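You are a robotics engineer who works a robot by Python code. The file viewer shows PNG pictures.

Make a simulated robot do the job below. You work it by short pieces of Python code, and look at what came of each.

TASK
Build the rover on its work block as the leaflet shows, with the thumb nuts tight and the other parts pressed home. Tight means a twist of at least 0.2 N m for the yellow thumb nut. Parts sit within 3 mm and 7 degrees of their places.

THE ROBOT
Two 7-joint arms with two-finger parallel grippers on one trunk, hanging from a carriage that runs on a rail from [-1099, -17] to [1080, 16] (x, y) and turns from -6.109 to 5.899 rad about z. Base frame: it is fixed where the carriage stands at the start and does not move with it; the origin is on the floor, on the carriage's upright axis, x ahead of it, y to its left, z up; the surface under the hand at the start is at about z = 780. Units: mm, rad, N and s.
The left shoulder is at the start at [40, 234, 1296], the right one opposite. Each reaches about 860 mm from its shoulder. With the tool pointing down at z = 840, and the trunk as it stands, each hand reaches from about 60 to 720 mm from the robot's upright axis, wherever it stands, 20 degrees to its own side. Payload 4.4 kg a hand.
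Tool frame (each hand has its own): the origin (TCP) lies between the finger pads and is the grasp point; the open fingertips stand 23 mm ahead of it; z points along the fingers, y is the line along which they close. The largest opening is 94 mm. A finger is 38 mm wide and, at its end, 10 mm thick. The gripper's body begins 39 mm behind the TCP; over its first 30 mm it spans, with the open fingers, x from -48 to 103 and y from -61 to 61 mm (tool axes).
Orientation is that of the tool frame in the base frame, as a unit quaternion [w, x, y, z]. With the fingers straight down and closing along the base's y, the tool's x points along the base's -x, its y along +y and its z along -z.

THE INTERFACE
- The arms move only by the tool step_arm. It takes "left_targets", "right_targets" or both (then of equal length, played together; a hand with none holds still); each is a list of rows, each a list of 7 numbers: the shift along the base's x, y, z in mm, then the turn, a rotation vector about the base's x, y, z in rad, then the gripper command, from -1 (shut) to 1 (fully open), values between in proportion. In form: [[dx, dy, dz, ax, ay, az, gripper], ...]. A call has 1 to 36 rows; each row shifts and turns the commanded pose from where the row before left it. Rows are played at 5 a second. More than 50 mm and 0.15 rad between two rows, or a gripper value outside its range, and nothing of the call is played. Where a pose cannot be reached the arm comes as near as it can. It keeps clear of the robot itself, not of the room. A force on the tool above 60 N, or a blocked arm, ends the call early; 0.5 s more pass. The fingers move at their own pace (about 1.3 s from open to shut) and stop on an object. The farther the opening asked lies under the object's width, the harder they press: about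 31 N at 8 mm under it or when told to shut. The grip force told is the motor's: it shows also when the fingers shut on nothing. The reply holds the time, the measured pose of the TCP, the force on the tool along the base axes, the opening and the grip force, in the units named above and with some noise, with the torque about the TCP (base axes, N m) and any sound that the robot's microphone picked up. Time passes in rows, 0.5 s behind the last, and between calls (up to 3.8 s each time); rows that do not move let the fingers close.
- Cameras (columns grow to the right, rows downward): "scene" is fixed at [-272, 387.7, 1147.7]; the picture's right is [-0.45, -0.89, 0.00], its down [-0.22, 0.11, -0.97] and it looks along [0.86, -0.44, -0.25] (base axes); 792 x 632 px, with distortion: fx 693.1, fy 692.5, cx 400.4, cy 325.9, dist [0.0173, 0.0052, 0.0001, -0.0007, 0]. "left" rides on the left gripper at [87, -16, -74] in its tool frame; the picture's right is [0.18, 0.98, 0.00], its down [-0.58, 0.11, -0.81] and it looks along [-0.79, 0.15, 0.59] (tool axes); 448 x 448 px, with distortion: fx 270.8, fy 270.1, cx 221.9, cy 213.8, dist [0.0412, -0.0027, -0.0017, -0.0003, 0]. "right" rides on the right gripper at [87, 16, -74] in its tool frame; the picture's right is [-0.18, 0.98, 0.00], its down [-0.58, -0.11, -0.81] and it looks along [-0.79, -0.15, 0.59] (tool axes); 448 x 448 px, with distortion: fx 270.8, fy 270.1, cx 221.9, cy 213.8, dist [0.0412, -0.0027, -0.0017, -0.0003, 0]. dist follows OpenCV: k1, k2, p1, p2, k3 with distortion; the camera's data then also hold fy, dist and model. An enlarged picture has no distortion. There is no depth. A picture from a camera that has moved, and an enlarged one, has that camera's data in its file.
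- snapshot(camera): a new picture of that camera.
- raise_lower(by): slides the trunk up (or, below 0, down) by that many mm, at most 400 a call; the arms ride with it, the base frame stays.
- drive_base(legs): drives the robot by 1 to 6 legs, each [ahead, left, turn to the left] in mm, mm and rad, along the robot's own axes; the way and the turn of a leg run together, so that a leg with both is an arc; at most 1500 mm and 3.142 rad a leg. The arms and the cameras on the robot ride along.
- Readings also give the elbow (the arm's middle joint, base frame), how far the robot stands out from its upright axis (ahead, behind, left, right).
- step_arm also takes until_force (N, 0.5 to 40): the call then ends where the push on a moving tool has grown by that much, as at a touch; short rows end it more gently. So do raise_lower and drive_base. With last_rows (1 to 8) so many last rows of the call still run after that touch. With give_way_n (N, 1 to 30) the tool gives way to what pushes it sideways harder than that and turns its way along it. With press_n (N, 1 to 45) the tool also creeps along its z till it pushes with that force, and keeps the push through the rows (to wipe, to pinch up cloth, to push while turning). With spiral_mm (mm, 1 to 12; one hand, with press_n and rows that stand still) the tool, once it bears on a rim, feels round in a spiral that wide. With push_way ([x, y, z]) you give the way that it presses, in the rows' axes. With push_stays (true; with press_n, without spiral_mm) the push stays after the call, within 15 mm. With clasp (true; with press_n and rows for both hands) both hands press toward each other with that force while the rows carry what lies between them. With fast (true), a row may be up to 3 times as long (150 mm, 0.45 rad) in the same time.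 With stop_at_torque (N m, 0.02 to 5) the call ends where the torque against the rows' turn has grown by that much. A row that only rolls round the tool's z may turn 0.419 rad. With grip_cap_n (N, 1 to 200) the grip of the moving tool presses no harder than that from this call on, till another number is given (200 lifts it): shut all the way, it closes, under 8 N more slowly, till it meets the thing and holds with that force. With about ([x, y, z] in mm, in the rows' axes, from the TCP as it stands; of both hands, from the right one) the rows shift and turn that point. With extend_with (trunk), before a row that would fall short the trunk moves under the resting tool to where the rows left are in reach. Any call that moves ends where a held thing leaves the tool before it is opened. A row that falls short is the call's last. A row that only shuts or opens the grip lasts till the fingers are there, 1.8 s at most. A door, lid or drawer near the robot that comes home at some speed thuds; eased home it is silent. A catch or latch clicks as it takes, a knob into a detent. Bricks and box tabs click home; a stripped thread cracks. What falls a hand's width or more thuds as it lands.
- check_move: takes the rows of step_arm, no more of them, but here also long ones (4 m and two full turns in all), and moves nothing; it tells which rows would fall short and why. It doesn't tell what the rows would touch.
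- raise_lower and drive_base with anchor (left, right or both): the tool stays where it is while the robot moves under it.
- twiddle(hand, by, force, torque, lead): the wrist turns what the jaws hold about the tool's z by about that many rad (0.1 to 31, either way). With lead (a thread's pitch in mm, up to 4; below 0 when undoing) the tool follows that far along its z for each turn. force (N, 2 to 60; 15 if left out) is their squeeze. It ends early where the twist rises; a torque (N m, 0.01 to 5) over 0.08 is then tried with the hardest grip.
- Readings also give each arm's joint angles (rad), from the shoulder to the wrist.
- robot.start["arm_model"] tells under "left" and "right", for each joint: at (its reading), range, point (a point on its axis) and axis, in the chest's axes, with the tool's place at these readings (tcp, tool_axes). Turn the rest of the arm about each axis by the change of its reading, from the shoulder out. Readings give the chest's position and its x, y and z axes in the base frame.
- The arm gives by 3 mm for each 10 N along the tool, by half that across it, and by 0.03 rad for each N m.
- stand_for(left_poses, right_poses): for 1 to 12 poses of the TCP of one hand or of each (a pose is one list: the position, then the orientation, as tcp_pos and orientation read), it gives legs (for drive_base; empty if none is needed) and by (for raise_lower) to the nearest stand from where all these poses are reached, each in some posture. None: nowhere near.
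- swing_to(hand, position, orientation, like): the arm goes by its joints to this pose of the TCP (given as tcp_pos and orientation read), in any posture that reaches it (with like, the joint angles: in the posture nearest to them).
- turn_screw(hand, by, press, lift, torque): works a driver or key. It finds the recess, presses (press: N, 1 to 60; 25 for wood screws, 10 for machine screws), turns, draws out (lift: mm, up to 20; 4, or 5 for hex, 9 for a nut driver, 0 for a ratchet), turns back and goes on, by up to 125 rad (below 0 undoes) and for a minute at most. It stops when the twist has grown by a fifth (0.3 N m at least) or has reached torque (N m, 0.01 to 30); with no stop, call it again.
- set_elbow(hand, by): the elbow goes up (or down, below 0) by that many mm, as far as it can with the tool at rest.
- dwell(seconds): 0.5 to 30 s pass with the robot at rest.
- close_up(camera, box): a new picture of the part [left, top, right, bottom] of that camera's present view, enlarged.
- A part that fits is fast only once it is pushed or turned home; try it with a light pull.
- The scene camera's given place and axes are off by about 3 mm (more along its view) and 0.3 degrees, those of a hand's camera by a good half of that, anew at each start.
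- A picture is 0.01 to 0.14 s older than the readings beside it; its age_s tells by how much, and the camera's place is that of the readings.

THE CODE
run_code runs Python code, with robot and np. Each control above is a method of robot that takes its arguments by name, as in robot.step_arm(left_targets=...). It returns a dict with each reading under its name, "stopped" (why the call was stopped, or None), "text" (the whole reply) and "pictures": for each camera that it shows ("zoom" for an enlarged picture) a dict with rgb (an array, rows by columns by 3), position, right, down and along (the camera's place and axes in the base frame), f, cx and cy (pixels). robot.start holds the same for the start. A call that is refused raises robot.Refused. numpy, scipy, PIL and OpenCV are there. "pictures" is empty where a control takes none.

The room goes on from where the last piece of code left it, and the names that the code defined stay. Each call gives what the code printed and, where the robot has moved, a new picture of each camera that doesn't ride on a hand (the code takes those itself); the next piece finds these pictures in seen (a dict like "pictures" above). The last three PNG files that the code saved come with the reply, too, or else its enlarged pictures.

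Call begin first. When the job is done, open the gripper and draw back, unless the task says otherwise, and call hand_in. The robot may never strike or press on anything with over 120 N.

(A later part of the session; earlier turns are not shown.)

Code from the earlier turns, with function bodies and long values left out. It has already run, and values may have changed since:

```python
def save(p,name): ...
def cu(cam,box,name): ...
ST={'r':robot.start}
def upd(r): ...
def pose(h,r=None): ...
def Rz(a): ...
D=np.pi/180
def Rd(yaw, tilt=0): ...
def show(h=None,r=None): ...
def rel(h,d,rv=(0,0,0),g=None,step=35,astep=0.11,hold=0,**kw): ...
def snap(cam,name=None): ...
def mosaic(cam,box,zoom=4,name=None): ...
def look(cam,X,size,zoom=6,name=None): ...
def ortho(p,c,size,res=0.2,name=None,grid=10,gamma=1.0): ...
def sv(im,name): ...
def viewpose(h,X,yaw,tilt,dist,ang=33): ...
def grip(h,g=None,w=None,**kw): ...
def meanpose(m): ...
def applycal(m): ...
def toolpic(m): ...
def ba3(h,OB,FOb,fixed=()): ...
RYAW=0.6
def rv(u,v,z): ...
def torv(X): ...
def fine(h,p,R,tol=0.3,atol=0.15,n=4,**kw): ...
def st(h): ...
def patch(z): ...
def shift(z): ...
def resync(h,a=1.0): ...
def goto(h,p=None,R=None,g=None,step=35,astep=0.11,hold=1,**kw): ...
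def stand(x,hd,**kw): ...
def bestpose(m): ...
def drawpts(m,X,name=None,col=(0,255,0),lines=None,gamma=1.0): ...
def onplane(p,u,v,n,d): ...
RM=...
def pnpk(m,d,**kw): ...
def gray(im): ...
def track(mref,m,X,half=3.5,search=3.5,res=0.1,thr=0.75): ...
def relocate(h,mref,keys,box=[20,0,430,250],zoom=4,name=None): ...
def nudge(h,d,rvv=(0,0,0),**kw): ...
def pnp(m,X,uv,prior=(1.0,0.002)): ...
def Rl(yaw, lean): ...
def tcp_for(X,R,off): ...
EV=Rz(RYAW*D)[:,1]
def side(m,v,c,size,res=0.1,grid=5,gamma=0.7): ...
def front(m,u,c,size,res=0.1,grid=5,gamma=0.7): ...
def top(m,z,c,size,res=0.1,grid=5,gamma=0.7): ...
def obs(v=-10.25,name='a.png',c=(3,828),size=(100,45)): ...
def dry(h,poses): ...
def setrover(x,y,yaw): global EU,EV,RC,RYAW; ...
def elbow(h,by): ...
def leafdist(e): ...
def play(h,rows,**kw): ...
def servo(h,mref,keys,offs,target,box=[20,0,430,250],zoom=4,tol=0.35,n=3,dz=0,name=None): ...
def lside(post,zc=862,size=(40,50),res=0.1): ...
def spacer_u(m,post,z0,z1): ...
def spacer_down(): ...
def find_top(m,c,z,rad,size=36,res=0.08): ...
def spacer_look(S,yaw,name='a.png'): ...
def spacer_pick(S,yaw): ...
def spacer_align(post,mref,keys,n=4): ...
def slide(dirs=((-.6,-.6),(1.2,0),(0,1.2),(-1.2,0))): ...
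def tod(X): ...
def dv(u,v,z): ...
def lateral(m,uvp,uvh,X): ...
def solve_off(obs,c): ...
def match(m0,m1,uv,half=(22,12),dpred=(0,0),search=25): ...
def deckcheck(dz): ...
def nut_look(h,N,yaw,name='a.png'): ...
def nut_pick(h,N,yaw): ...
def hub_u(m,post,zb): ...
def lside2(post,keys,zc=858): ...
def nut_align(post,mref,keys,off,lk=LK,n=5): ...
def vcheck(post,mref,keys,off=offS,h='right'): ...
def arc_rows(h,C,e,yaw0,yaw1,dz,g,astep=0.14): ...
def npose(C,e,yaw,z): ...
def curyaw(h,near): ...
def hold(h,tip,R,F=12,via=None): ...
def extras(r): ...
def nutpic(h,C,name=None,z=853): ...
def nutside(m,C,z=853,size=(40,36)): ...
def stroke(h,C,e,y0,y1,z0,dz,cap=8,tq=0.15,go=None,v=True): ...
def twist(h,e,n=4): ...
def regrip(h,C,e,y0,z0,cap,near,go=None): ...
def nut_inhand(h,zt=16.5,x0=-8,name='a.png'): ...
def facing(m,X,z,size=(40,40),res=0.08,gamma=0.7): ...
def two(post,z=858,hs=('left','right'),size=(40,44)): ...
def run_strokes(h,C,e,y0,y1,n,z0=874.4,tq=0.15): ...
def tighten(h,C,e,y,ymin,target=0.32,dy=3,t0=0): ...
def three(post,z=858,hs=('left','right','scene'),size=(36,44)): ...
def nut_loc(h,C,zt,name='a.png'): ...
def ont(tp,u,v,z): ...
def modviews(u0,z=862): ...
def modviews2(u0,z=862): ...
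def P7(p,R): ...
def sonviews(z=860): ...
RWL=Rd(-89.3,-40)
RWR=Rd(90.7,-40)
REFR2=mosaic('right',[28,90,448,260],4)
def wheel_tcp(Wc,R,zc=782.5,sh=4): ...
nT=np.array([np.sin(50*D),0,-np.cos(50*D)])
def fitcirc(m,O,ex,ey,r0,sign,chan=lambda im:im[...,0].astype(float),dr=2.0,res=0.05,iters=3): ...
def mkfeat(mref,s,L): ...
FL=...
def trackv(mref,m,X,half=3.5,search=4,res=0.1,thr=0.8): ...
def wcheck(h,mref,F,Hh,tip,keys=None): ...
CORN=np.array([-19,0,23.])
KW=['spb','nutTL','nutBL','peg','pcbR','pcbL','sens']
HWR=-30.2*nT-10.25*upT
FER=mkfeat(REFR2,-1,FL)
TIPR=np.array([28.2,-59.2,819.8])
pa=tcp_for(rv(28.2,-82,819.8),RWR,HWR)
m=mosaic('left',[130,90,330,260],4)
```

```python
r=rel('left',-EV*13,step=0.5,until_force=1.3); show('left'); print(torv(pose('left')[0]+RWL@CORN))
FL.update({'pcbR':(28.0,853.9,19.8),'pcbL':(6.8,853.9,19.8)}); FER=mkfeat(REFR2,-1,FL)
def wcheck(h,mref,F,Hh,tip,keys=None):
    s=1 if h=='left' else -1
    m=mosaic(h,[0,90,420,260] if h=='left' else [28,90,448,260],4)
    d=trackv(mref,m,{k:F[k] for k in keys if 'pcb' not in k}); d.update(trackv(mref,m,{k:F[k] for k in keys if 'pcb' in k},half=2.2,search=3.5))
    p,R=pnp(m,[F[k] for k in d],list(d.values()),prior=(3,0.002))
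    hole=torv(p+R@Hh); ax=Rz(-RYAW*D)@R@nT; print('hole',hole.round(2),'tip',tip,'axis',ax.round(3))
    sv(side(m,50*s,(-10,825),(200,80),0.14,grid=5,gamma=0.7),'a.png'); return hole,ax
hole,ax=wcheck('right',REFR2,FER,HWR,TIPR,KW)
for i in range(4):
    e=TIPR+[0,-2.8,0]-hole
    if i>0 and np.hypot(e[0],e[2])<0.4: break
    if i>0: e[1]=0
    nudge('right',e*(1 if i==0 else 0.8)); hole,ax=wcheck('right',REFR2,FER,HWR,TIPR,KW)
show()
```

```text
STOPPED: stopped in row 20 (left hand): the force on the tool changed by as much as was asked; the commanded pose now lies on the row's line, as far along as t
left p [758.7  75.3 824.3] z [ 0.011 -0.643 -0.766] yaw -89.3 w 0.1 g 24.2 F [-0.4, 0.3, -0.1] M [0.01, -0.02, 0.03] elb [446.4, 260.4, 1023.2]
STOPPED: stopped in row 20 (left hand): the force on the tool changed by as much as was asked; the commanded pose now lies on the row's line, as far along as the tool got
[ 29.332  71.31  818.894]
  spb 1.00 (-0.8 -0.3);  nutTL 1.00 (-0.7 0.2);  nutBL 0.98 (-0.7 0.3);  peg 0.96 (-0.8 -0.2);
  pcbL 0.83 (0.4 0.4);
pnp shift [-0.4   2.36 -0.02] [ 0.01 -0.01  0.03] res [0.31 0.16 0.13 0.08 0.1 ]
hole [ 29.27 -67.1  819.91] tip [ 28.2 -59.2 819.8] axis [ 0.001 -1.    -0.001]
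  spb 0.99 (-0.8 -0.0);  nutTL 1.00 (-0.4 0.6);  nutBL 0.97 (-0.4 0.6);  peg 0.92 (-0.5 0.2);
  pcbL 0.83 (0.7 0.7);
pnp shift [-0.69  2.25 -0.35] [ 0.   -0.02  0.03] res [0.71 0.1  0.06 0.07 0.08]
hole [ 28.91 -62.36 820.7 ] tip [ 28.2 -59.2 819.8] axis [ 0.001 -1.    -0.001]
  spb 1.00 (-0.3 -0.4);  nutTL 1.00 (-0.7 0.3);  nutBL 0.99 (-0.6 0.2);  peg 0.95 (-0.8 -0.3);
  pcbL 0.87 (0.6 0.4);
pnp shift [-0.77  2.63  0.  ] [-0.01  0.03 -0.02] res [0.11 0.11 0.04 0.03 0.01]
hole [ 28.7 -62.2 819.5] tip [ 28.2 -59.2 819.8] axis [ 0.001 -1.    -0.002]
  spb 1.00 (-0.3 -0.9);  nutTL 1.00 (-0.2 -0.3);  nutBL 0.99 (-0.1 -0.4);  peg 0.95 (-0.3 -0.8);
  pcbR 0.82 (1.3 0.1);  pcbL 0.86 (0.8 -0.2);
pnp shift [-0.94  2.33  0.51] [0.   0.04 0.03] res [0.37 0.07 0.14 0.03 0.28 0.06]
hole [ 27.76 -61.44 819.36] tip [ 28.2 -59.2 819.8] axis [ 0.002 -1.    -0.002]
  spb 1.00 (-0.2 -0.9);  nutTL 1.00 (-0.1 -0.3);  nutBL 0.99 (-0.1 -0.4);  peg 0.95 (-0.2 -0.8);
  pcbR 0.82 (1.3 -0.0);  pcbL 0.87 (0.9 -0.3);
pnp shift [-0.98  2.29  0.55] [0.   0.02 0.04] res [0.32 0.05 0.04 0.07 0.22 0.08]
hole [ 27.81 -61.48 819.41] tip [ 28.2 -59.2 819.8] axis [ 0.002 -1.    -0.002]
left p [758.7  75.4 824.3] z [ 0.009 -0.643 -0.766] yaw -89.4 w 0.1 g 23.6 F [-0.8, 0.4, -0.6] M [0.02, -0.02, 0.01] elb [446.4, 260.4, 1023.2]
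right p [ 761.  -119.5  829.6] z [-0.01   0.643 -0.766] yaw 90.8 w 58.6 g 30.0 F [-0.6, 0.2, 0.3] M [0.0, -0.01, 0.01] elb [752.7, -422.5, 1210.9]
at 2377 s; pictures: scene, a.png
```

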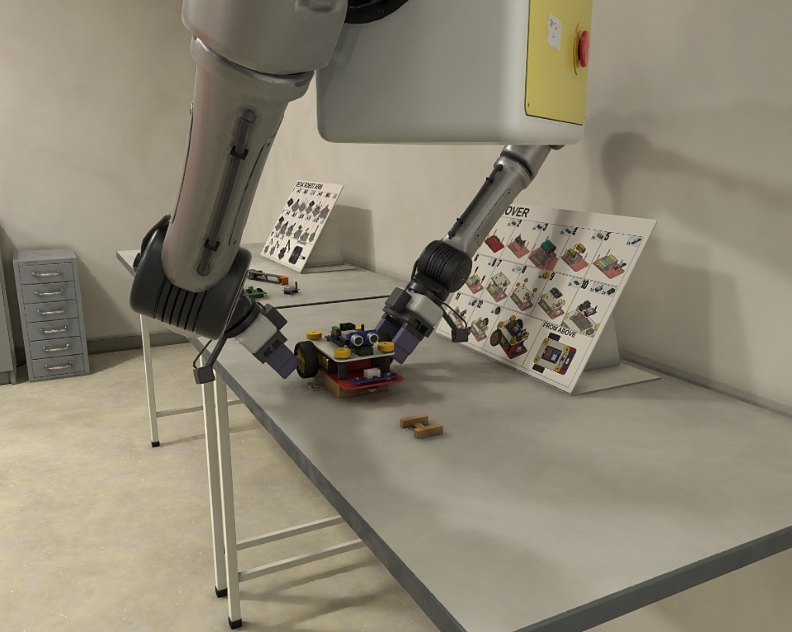

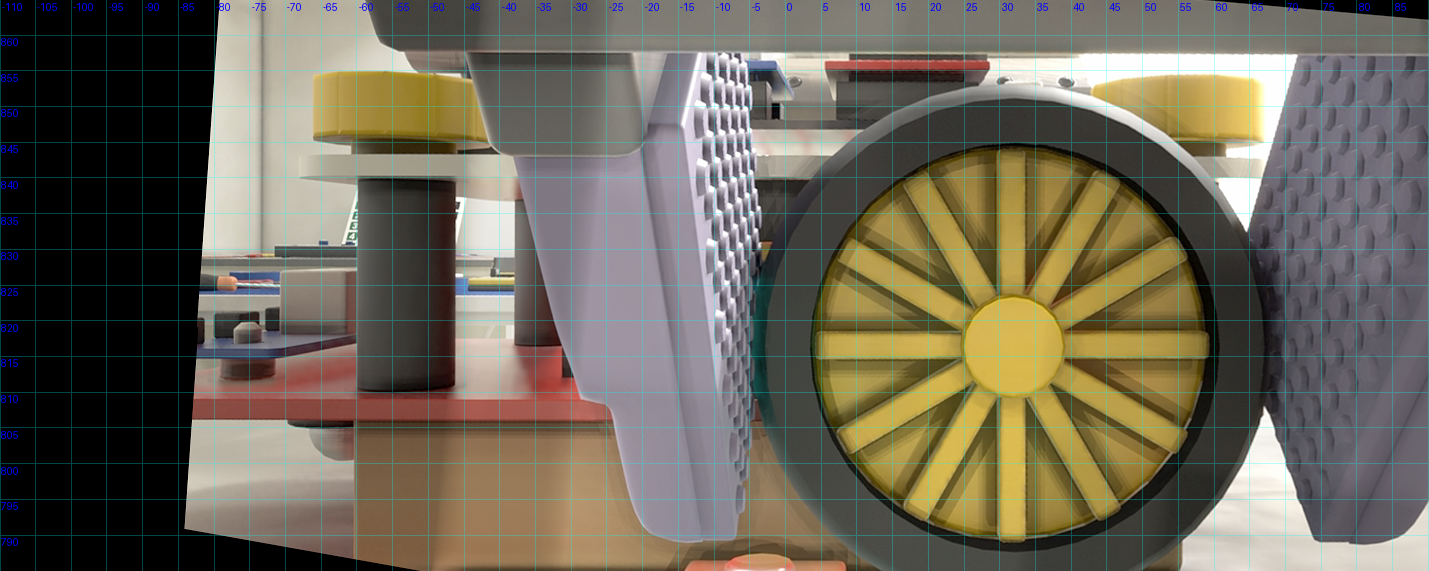

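```python
r=rel('right',EV*13+[0.2,0,0.3],step=0.6,until_force=3); show()
hole,ax=wcheck('right',REFR2,FER,HWR,TIPR,KW)
```

```text
STOPPED: stopped in row 16 (right hand): the force on the tool changed by as much as was asked; the commanded pose now lies on the row's line, as far along as 
left p [758.7  75.3 824.3] z [ 0.009 -0.643 -0.766] yaw -89.4 w 0.1 g 24.4 F [1.3, 1.2, 0.4] M [-0.02, 0.01, -0.02] elb [446.4, 260.4, 1023.2]
right p [ 758.8 -112.5  830.9] z [-0.01   0.645 -0.764] yaw 90.9 w 58.6 g 30.9 F [0.8, 0.6, 0.1] M [0.01, 0.03, -0.02] elb [752.6, -419.7, 1208.7]
STOPPED: stopped in row 16 (right hand): the force on the tool changed by as much as was asked; the commanded pose now lies on the row's line, as far along as the tool got
  spb 0.99 (-1.6 0.4);  nutTL 0.97 (-1.7 1.3);  nutBL 0.98 (-1.6 1.1);  peg 0.85 (-1.6 0.6);
  pcbR 0.87 (0.1 1.2);  pcbL 0.90 (-0.3 1.3);
pnp shift [ 0.24  2.74 -0.81] [-0.01 -0.02  0.04] res [0.25 0.12 0.04 0.26 0.06 0.04]
hole [ 27.92 -53.31 819.48] tip [ 28.2 -59.2 819.8] axis [ 0.003 -1.    -0.004]
at 2381 s; pictures: scene, a.png
```

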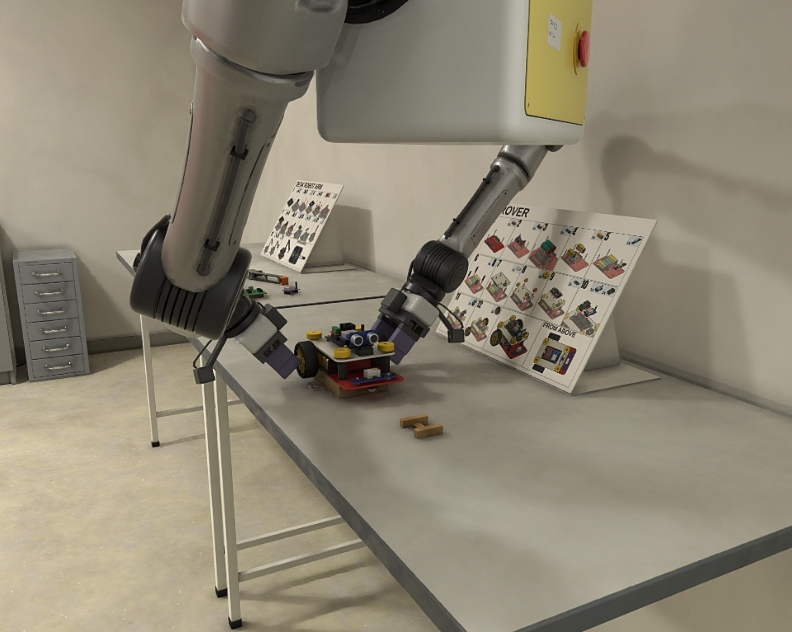

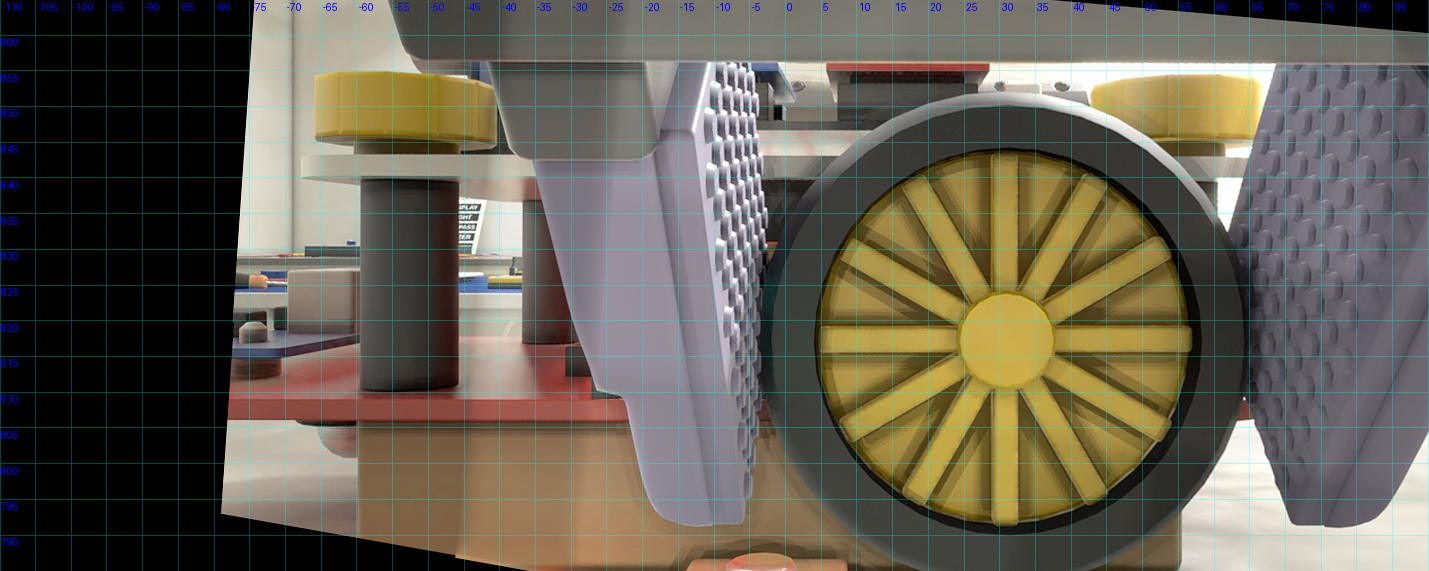

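```python
r=rel('right',EV*9,step=0.5,until_force=8); show()
hole,ax=wcheck('right',REFR2,FER,HWR,TIPR,KW)
t=robot.dwell(seconds=0.5); upd(t); extras(t); print(t['left_mean force'],t['right_mean force'])
```

```text
>> ['heard: snap']
STOPPED: stopped in row 14 (right hand): the force on the tool changed by as much as was asked; the commanded pose now lies on the row's line, as far along as 
left p [758.9  73.8 823.7] z [ 0.013 -0.644 -0.765] yaw -89.2 w 0.1 g 23.8 F [0.0, -0.4, -0.1] M [-0.03, 0.01, 0.0] elb [450.7, 258.3, 1021.5]
right p [ 760.9 -111.5  829.7] z [-0.011  0.643 -0.766] yaw 90.9 w 58.6 g 30.8 F [-0.4, -1.5, 1.3] M [-0.07, -0.01, 0.09] elb [754.4, -416.4, 1210.9]
STOPPED: stopped in row 14 (right hand): the force on the tool changed by as much as was asked; the commanded pose now lies on the row's line, as far along as the tool got
  spb 0.99 (-0.9 -0.6);  nutTL 0.97 (-0.8 0.1);  nutBL 0.97 (-0.7 -0.1);  peg 0.81 (-0.7 -0.4);
  pcbR 0.86 (0.6 0.1);  pcbL 0.88 (0.2 0.2);
pnp shift [-0.29  2.06  0.21] [-0.02  0.01  0.05] res [0.44 0.09 0.08 0.2  0.07 0.09]
hole [ 27.96 -53.   819.86] tip [ 28.2 -59.2 819.8] axis [ 0.006 -1.    -0.   ]
[-0.3, -0.42, 0.28] [-0.44, -1.67, 0.47]
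at 2384 s; pictures: scene, a.png
```

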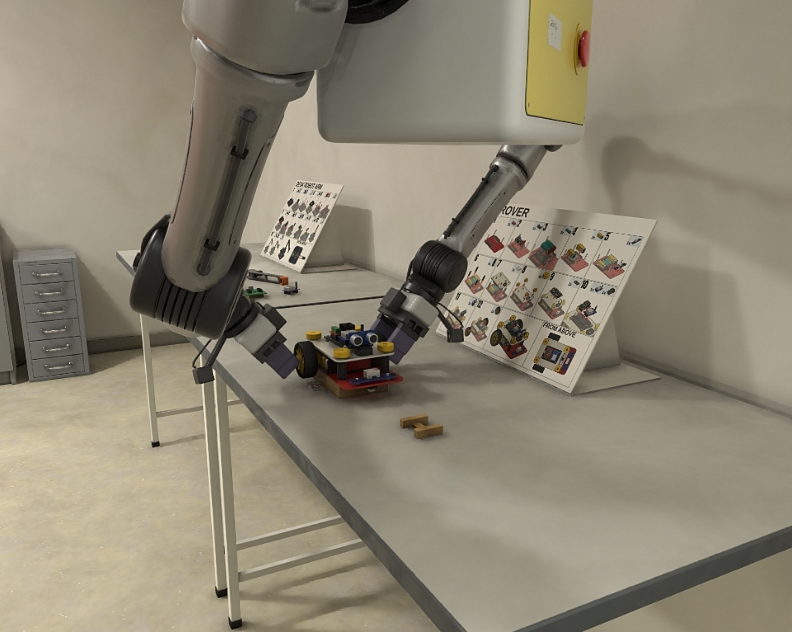

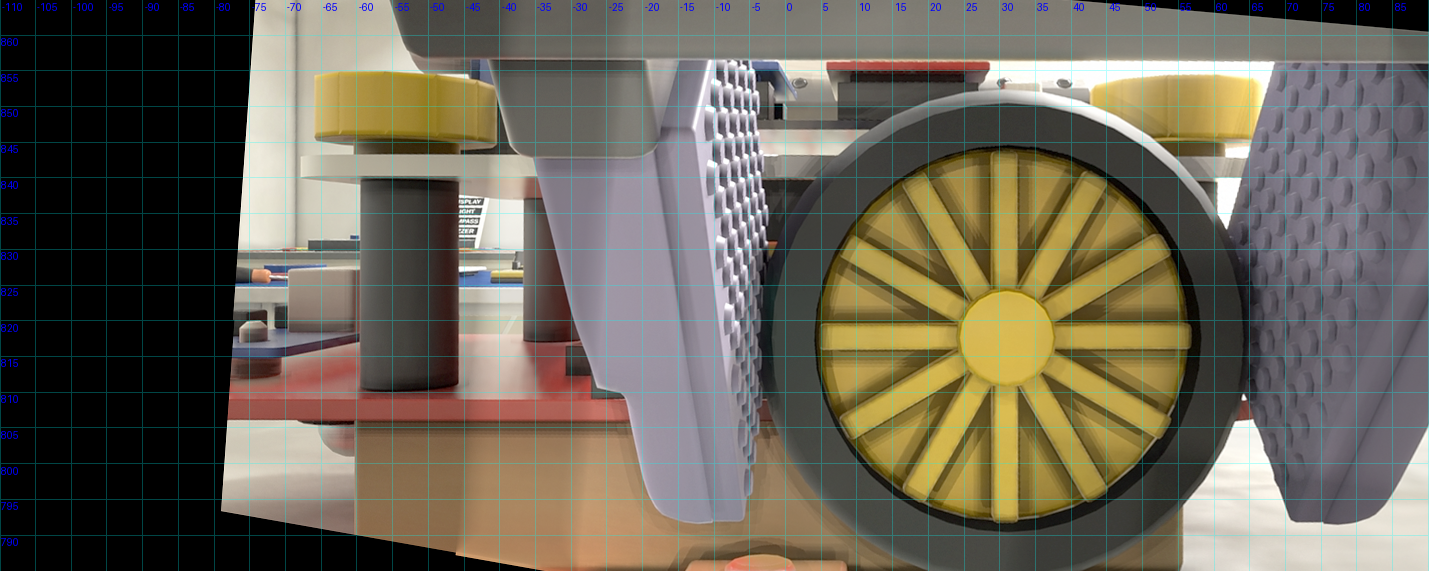

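```python
grip('right',w=78); rel('right',-EV*22+[0,0,10],step=5); rel('left',EV*20,step=4)
goto('right',[763,-139,890],Rd(90.7,-32),step=15,astep=0.05); goto('right',[771,-120,945],Rd(90.7,-15),step=20)
rel('left',[0,50,110],step=25); grip('left',g=1); grip('right',g=1)
p,R=viewpose('right',rv(-10,0,840),180.7,25,270,ang=36); print(p)
dry('right',[([780,-60,980],Rd(140,0)),(p,R)])
show()
```

```text
right width 77.9 grip 0.1 F [1.0, -0.1, -0.1]
left width 93.4 grip 0.0 F [0.5, -0.4, -1.2]
right width 93.8 grip 0.1 F [0.5, -0.2, -0.1]
[ 724.544  -25.774 1001.205]
6 right hand would fall short: row 5, 6 (row 5: joint 4 at its end (1 is at the shoulder); short by 6.0 mm and 0.07 rad; the last pose is in reach with the trunk moved by 50.0 mm; with extend_with the robot looks for a place from which the rows are in reach)
left p [759.  144.  934.7] z [ 0.007 -0.642 -0.767] yaw -89.4 w 93.4 g 0.1 F [-0.1, 0.7, -0.7] M [-0.06, -0.03, -0.01] elb [438.9, 328.7, 1033.4]
right p [ 771.3 -118.6  945.9] z [ 0.     0.259 -0.966] yaw 90.5 w 93.8 g 0.1 F [0.5, -0.2, -0.1] M [0.01, 0.02, 0.0] elb [765.1, -429.1, 1292.1]
at 2396 s; pictures: scene
```

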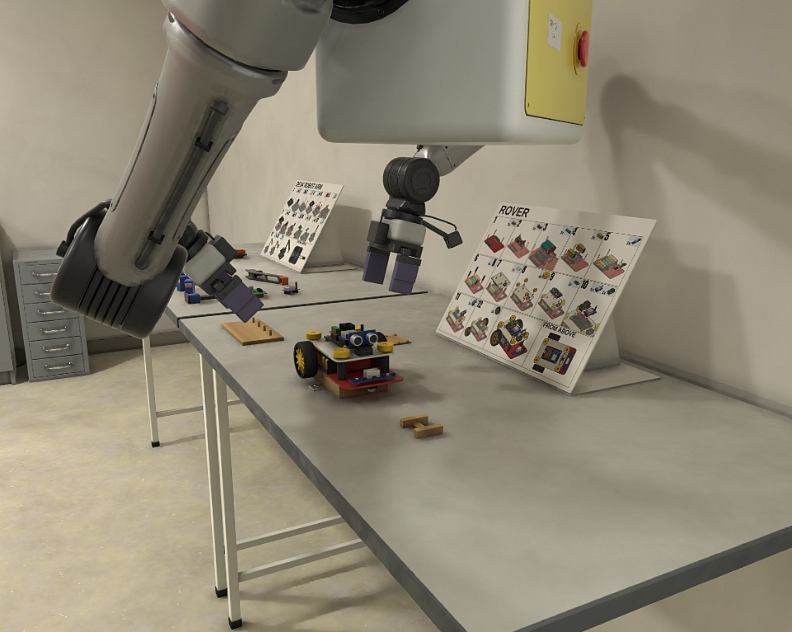

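```python
goto('right',[800,-60,980],Rd(140,0)); goto('right',[830,-30,1000],Rd(180.7,10))
stand(215,0.68)
p,R=viewpose('right',rv(5,0,840),180.7,35,250,ang=38); print(p)
dry('right',[(p,R)])
goto('right',p,R); upd(robot.dwell(seconds=0.5)); show('right')
MT=look('right',rv(-15,0,835),(190,160,50),zoom=4); ortho(MT,rv(-15,0,845),(200,170),0.16,'a.png',grid=10,gamma=0.8)
cu('scene',[520,325,600,389],'b.png');
```

```text
stand [210.3, 2.5, 0.678] None
[719.863 -25.831 979.139]
2 every row is in reach
right p [717.7 -25.4 979.3] z [ 0.572  0.012 -0.82 ] yaw -179.0 w 93.8 g 0.1 F [-0.2, -0.9, 0.6] M [-0.01, 0.03, 0.02] elb [693.2, -338.9, 1179.4]
at 2403 s; pictures: scene, a.png, b.png
```

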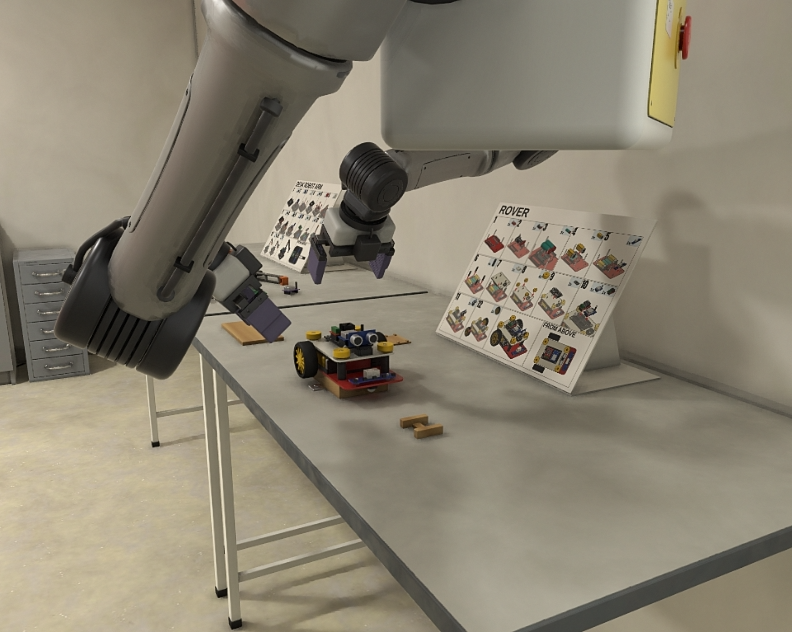

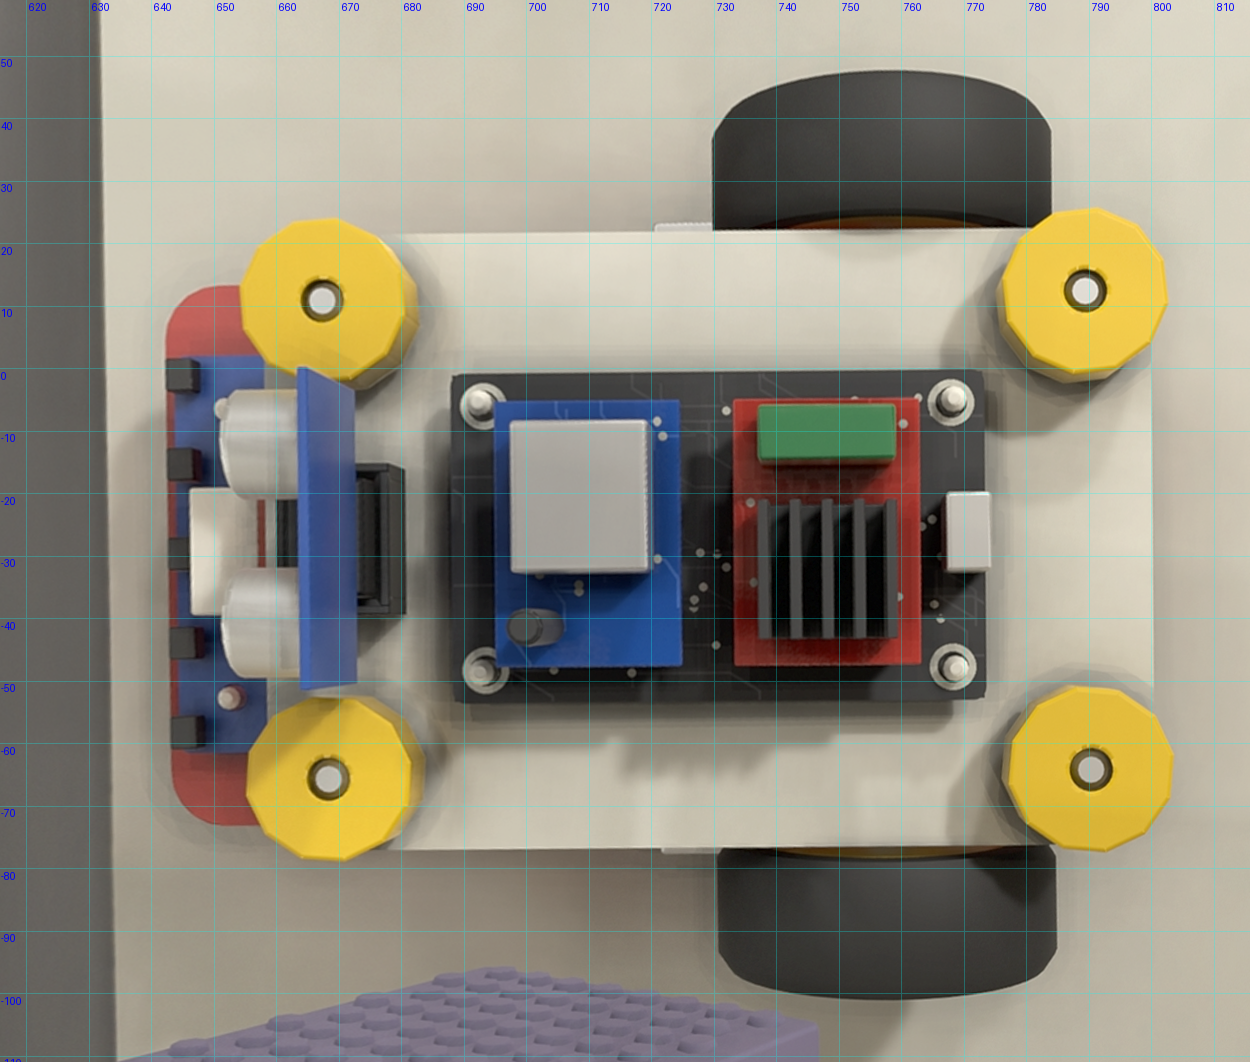

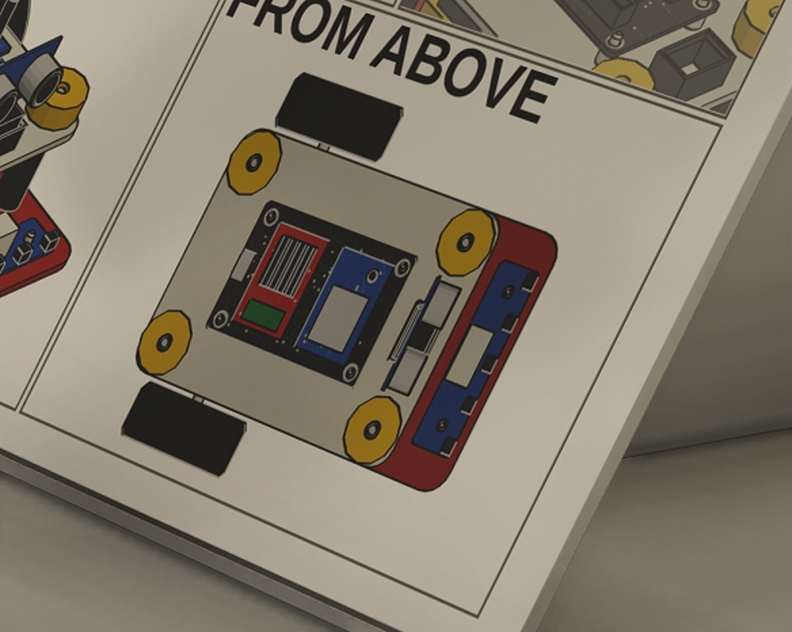

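```python
goto('right',[740,-90,965],Rd(120,0)); goto('right',[700,-135,930],Rd(90.7,-20)); show('right')
RF=Rd(0.7,-35); pfv=rv(-140,-16,850)
dry('left',[([590,90,950],Rd(-45,-30)),(pfv+[0,0,60],RF),(pfv,RF)])
goto('left',[590,90,950],Rd(-45,-30)); goto('left',pfv+[0,0,60],RF); goto('left',pfv,RF,step=15); upd(robot.dwell(seconds=0.5)); show('left')
MF=look('left',rv(-70,0,820),(40,130,80),zoom=4)
sv(np.vstack([front(MF,-68.5,(0,795),(130,36),0.1,grid=5),front(MF,-58.35,(0,835),(130,50),0.1,grid=5)]),'a.png'); save(MF,'b.png')
```

```text
right p [ 697.8 -135.   930.2] z [-0.005  0.342 -0.94 ] yaw 90.6 w 93.8 g 0.1 F [-0.1, -0.2, 0.3] M [-0.01, 0.01, 0.01] elb [639.6, -433.6, 1292.8]
7 every row is in reach
left p [591.7 -44.5 853.2] z [ 0.572  0.005 -0.82 ] yaw 0.6 w 93.4 g 0.0 F [-0.3, 0.8, 0.0] M [0.0, 0.04, 0.01] elb [332.7, 233.3, 1017.2]
at 2415 s; pictures: scene, a.png, b.png
```

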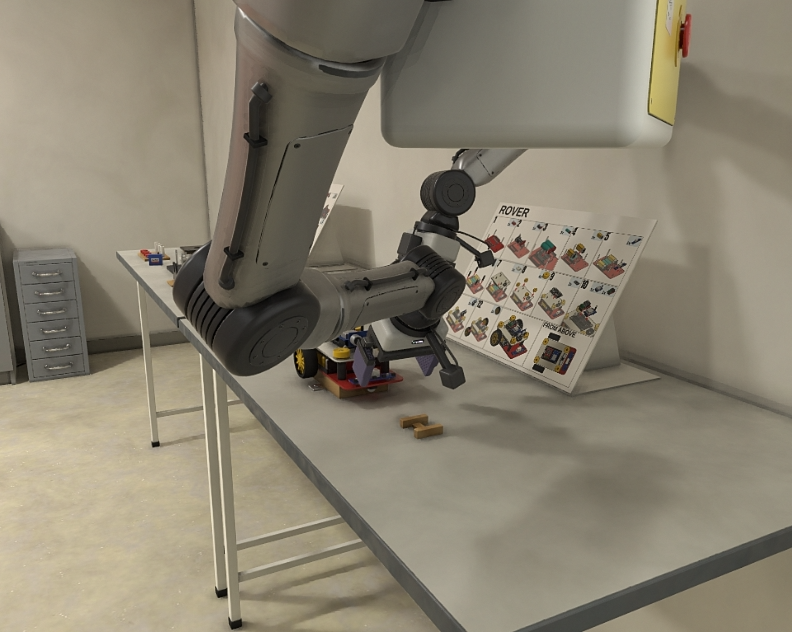

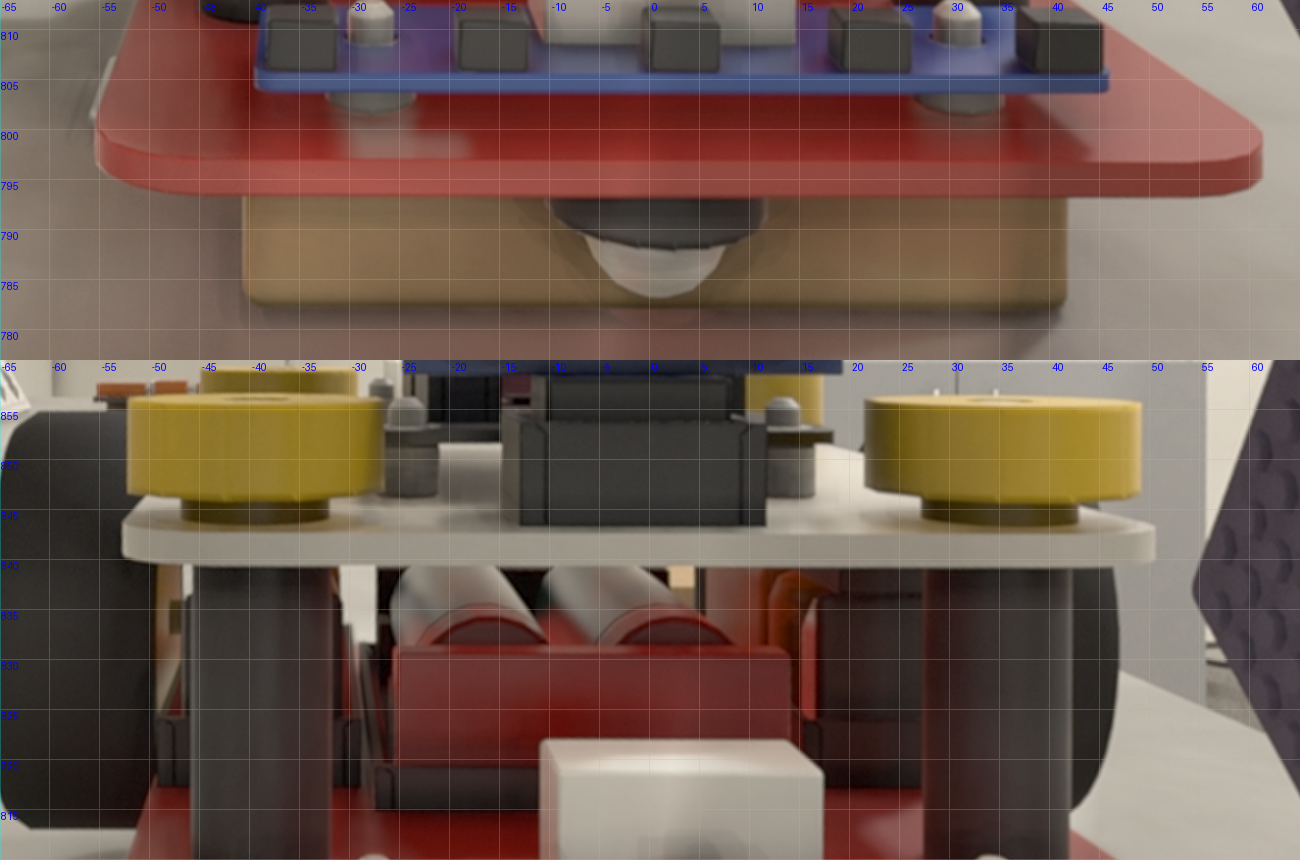

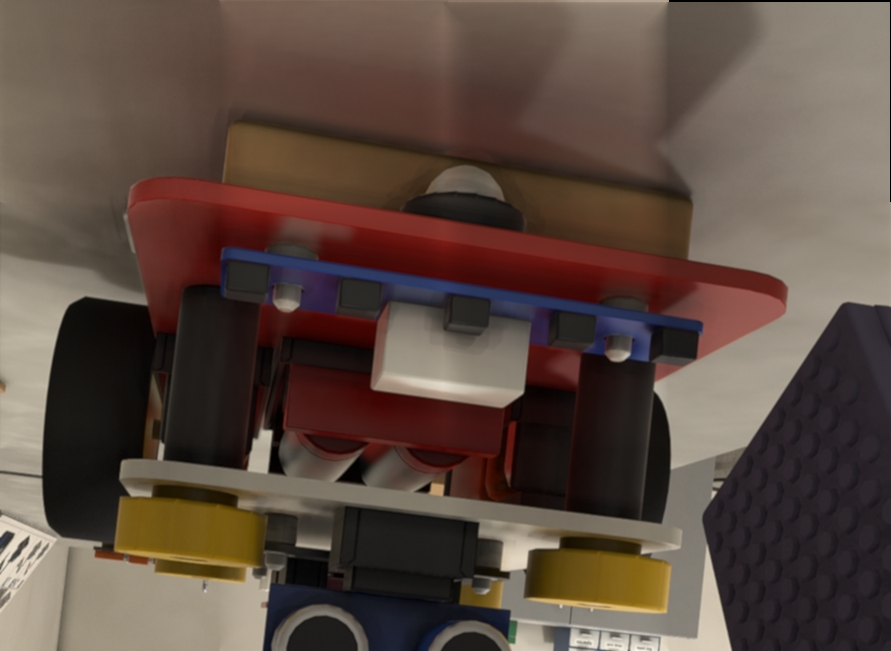

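```python
goto('left',pfv+[-10,0,80],RF,step=20); goto('left',[590,100,955],Rd(-45,-30)); goto('left',[600,170,945],Rd(-89.3,-40))
goto('right',[740,-100,965],Rd(146,-5))
stand(335,0.68)
setrover(729.7,-27.2,0.7)
grip('right',g=-1,grip_cap_n=10)
RD=Rd(146.7,-35); dpush=Rz(146.7*D)[:,0]; lat=Rz(146.7*D)[:,1]
cpt=RM['pR-'].copy(); cpt[2]=821; cpt=cpt-7.5*dpush-4*lat
dry('right',[(tcp_for(cpt-30*dpush+[0,0,70],RD,CORN),RD),(tcp_for(cpt-10*dpush,RD,CORN),RD),(tcp_for(cpt+6*dpush,RD,CORN),RD)])
goto('right',tcp_for(cpt-35*dpush+[0,0,70],RD,CORN),RD); goto('right',tcp_for(cpt-25*dpush,RD,CORN),RD,step=12); goto('right',tcp_for(cpt-10*dpush,RD,CORN),RD,step=3,until_force=2); show()
save(snap('right'),'a.png')
MS0=look('scene',rv(-30,0,820),(130,130,80),zoom=6,name='b.png')
```

```text
stand [335.5, 6.0, 0.685] None
right width 0.0 grip 20.8 F [-0.2, 0.0, 0.7]
4 every row is in reach
left p [724.2 172.1 945.7] z [ 0.013 -0.647 -0.762] yaw -89.1 w 93.4 g 0.0 F [-0.2, -0.6, -0.6] M [-0.02, -0.01, -0.02] elb [451.2, 447.8, 1133.3]
right p [830.2 -83.7 828.7] z [-0.481  0.315 -0.818] yaw 146.8 w 0.0 g 20.7 F [-0.5, 0.0, -1.0] M [0.01, 0.01, 0.01] elb [781.8, -371.1, 1155.5]
at 2436 s; pictures: scene, a.png, b.png
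```

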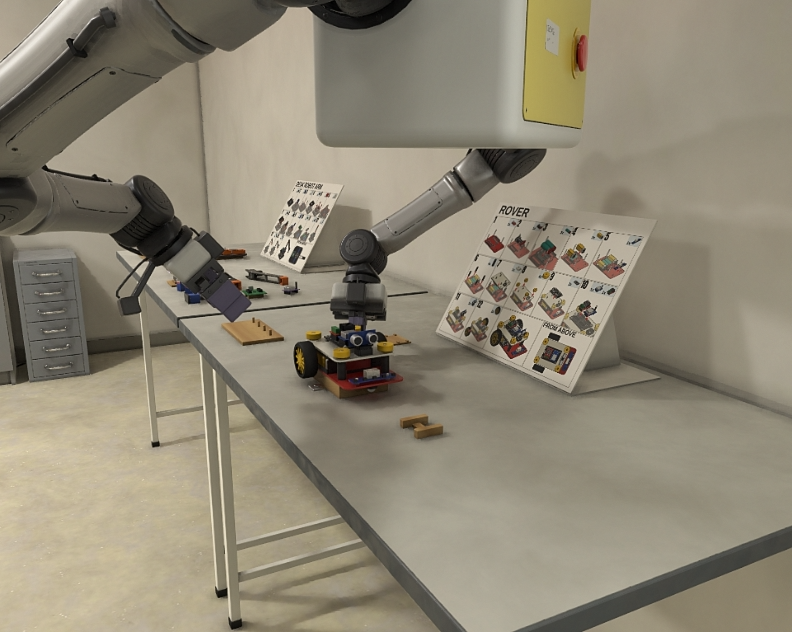

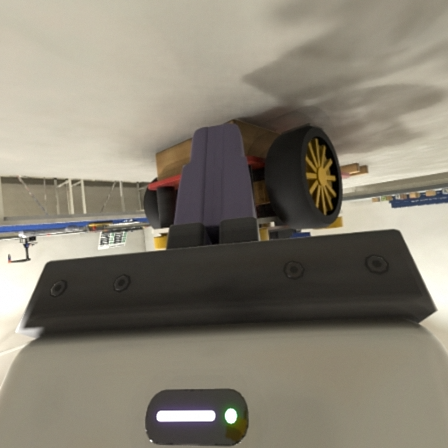

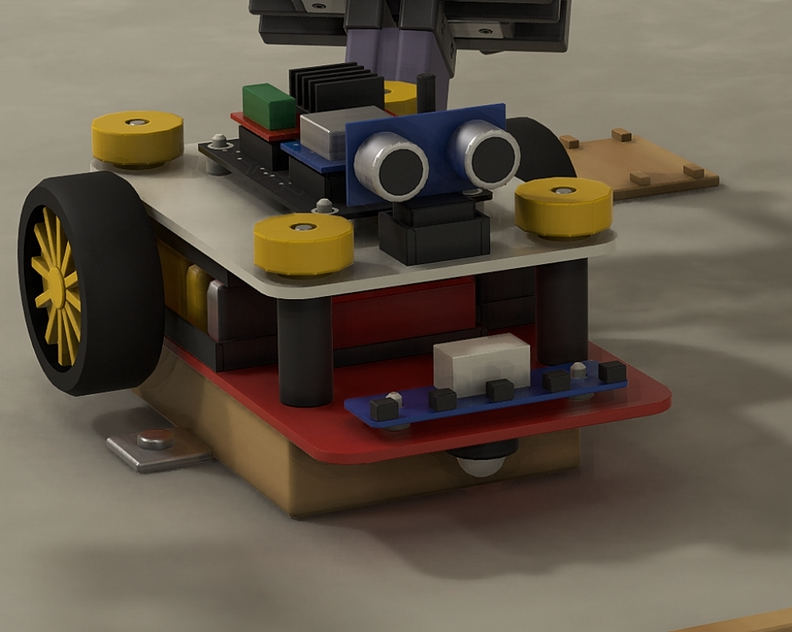

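```python
def sidecheck(name):
    m=look('left',rv(-5,39,815),(170,20,80),zoom=5)
    sv(np.vstack([side(m,36.55,(0,853),(150,24),0.11,grid=5),side(m,43,(0,792),(150,32),0.11,grid=5)]),name); return m
goto('left',rv(-8,160,900),Rd(-89.3,-35)); upd(robot.dwell(seconds=0.5))
sidecheck('a.png')
r=rel('right',dpush*15,step=0.5,until_force=1.3); show('right'); assert r['stopped']
r=rel('right',dpush*4.8,step=0.4,until_force=7); show('right')
rel('right',-dpush*12,step=3)
sidecheck('b.png'); MS1=look('scene',rv(-30,0,820),(130,130,80),zoom=6,name='c.png')
```

```text
STOPPED: stopped in row 25 (right hand): the force on the tool changed by as much as was asked; the commanded pose now lies on the row's line, as far along as 
right p [822.1 -78.4 828.7] z [-0.481  0.314 -0.818] yaw 146.9 w 0.0 g 21.0 F [0.7, 0.3, -0.5] M [0.01, -0.03, -0.04] elb [781.9, -366.8, 1154.0]
STOPPED: stopped in row 25 (right hand): the force on the tool changed by as much as was asked; the commanded pose now lies on the row's line, as far along as the tool got
right p [818.5 -75.3 829.3] z [-0.48   0.314 -0.819] yaw 146.8 w 0.0 g 20.5 F [2.6, -1.4, -0.3] M [0.01, -0.01, 0.0] elb [779.4, -367.9, 1151.9]
at 2447 s; pictures: scene, a.png, b.png, c.png
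```

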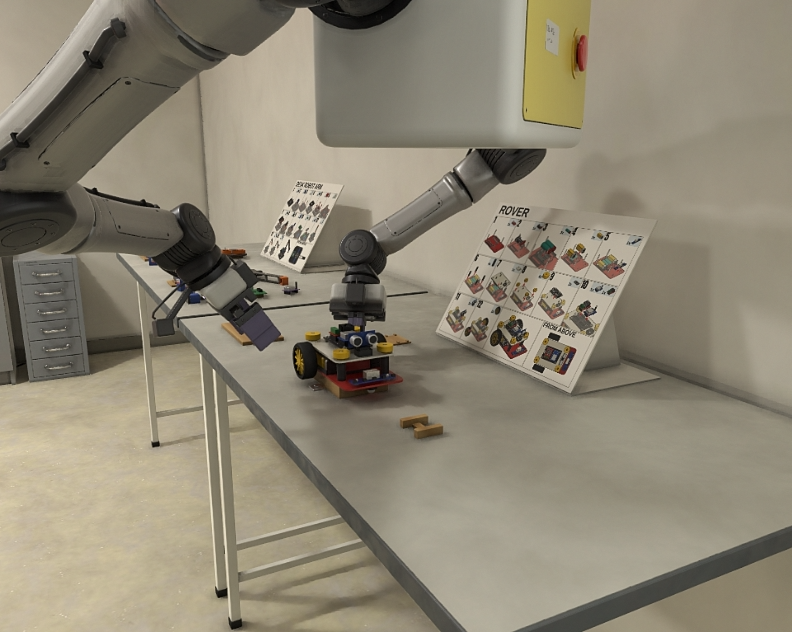

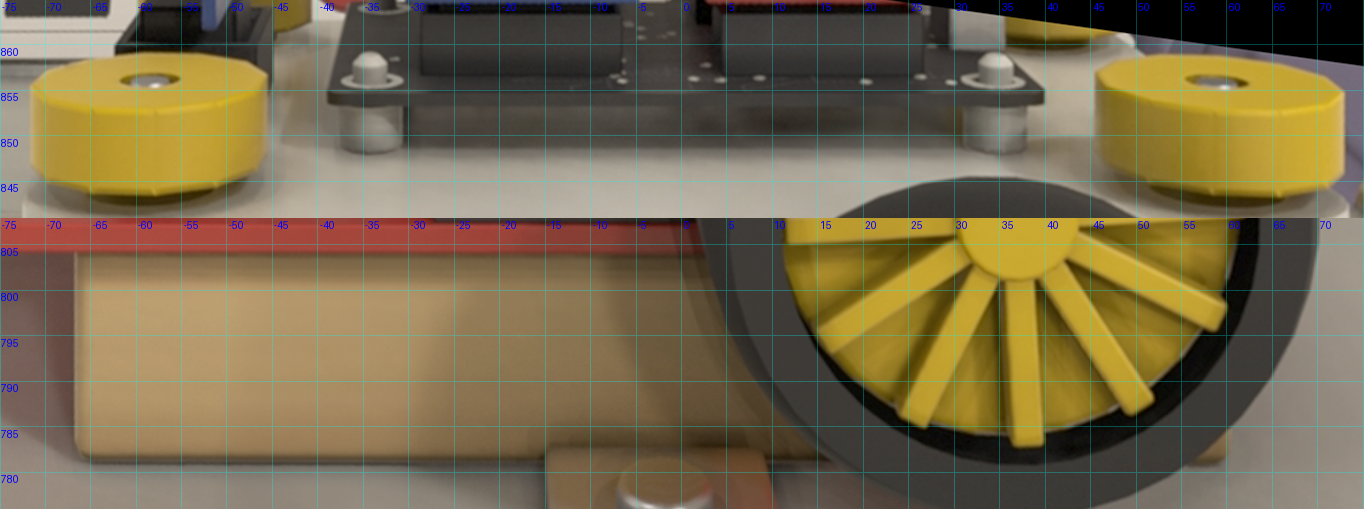

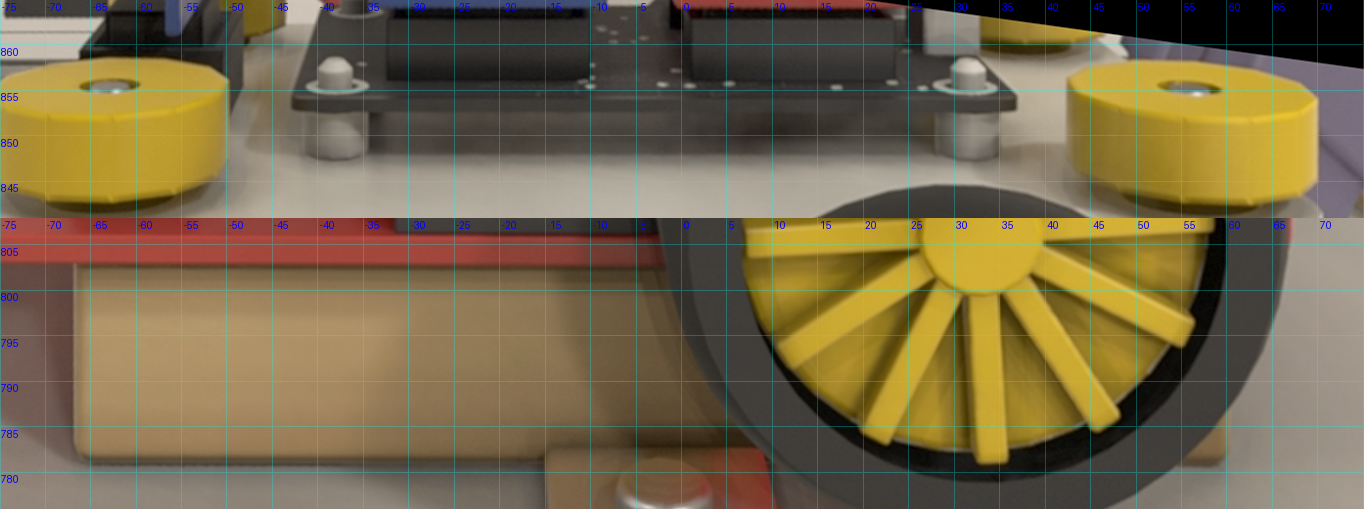

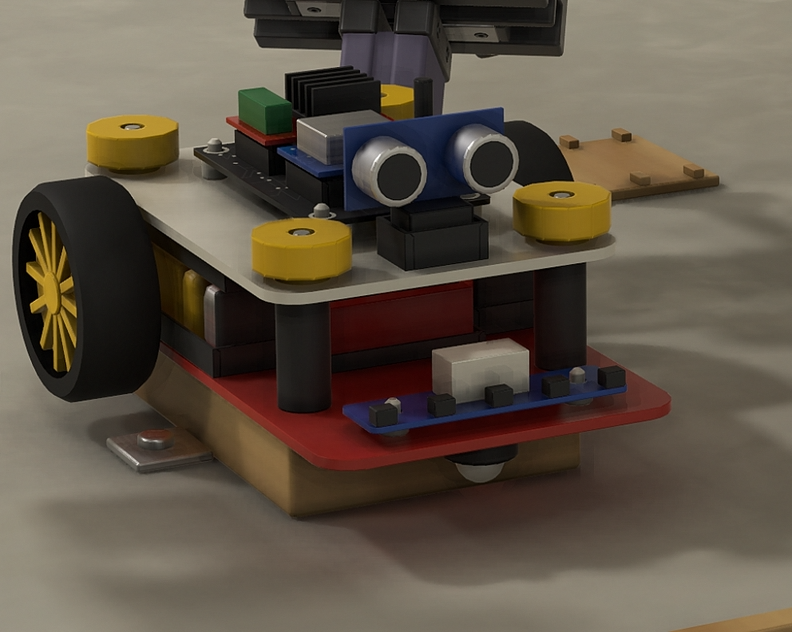

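```python
show()
r=rel('right',-np.array(dpush)*30,step=6,hold=1)
show('right')
p,R=pose('right')
dry('right',[(p+np.array([0,0,120]),R)])
```

```text
left p [720.7 130.4 899.7] z [ 0.007 -0.572 -0.82 ] yaw -89.3 w 93.4 g 0.0 F [-0.1, 0.6, -0.6] M [-0.02, 0.01, -0.04] elb [466.8, 418.0, 1112.6]
right p [827.9 -81.  828. ] z [-0.48   0.314 -0.819] yaw 146.8 w 0.0 g 20.7 F [0.5, 0.5, -0.3] M [-0.02, 0.03, 0.01] elb [782.2, -367.4, 1152.6]
right p [853.  -99.6 829.3] z [-0.48   0.314 -0.819] yaw 146.8 w 0.0 g 20.7 F [-0.3, 0.3, -0.9] M [0.01, 0.01, -0.02] elb [782.8, -368.0, 1156.9]
2 every row is in reach
at 2448 s; pictures: scene
```

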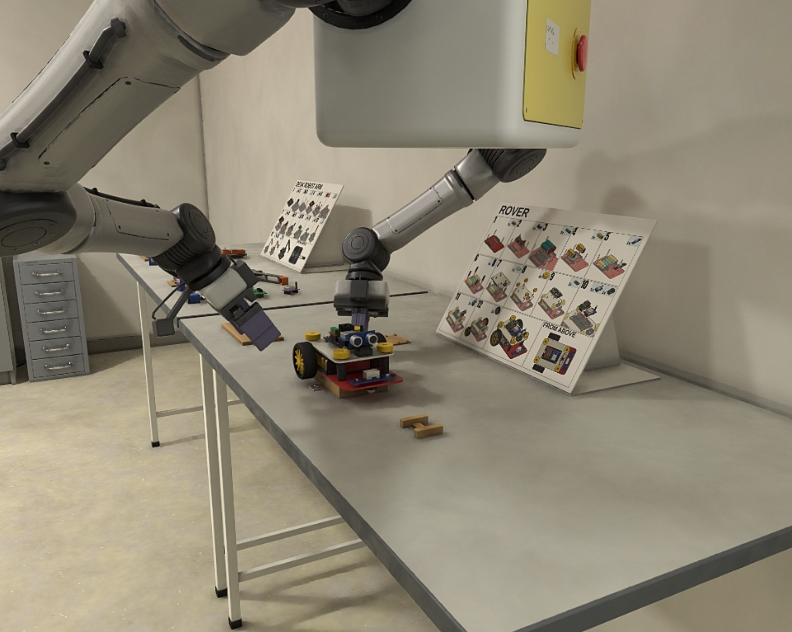

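```python
r=rel('right',[0,0,130],step=20,hold=1)
show('right')
grip('right',g=1)
show()
```

```text
right p [852.  -99.5 960.5] z [-0.478  0.314 -0.82 ] yaw 146.8 w 0.0 g 20.5 F [-0.2, -0.5, -0.8] M [-0.01, -0.02, 0.02] elb [784.5, -403.0, 1239.8]
right width 93.4 grip 0.1 F [-0.3, -0.3, 0.1]
left p [720.5 130.4 899.7] z [ 0.008 -0.573 -0.819] yaw -89.2 w 93.4 g 0.0 F [-0.1, -0.4, -0.1] M [-0.05, 0.0, 0.0] elb [466.8, 418.0, 1112.6]
right p [851.8 -99.2 960.2] z [-0.478  0.314 -0.82 ] yaw 146.8 w 93.4 g 0.1 F [-0.3, -0.3, 0.1] M [-0.01, -0.01, 0.0] elb [784.5, -403.0, 1239.8]
at 2452 s; pictures: scene
```

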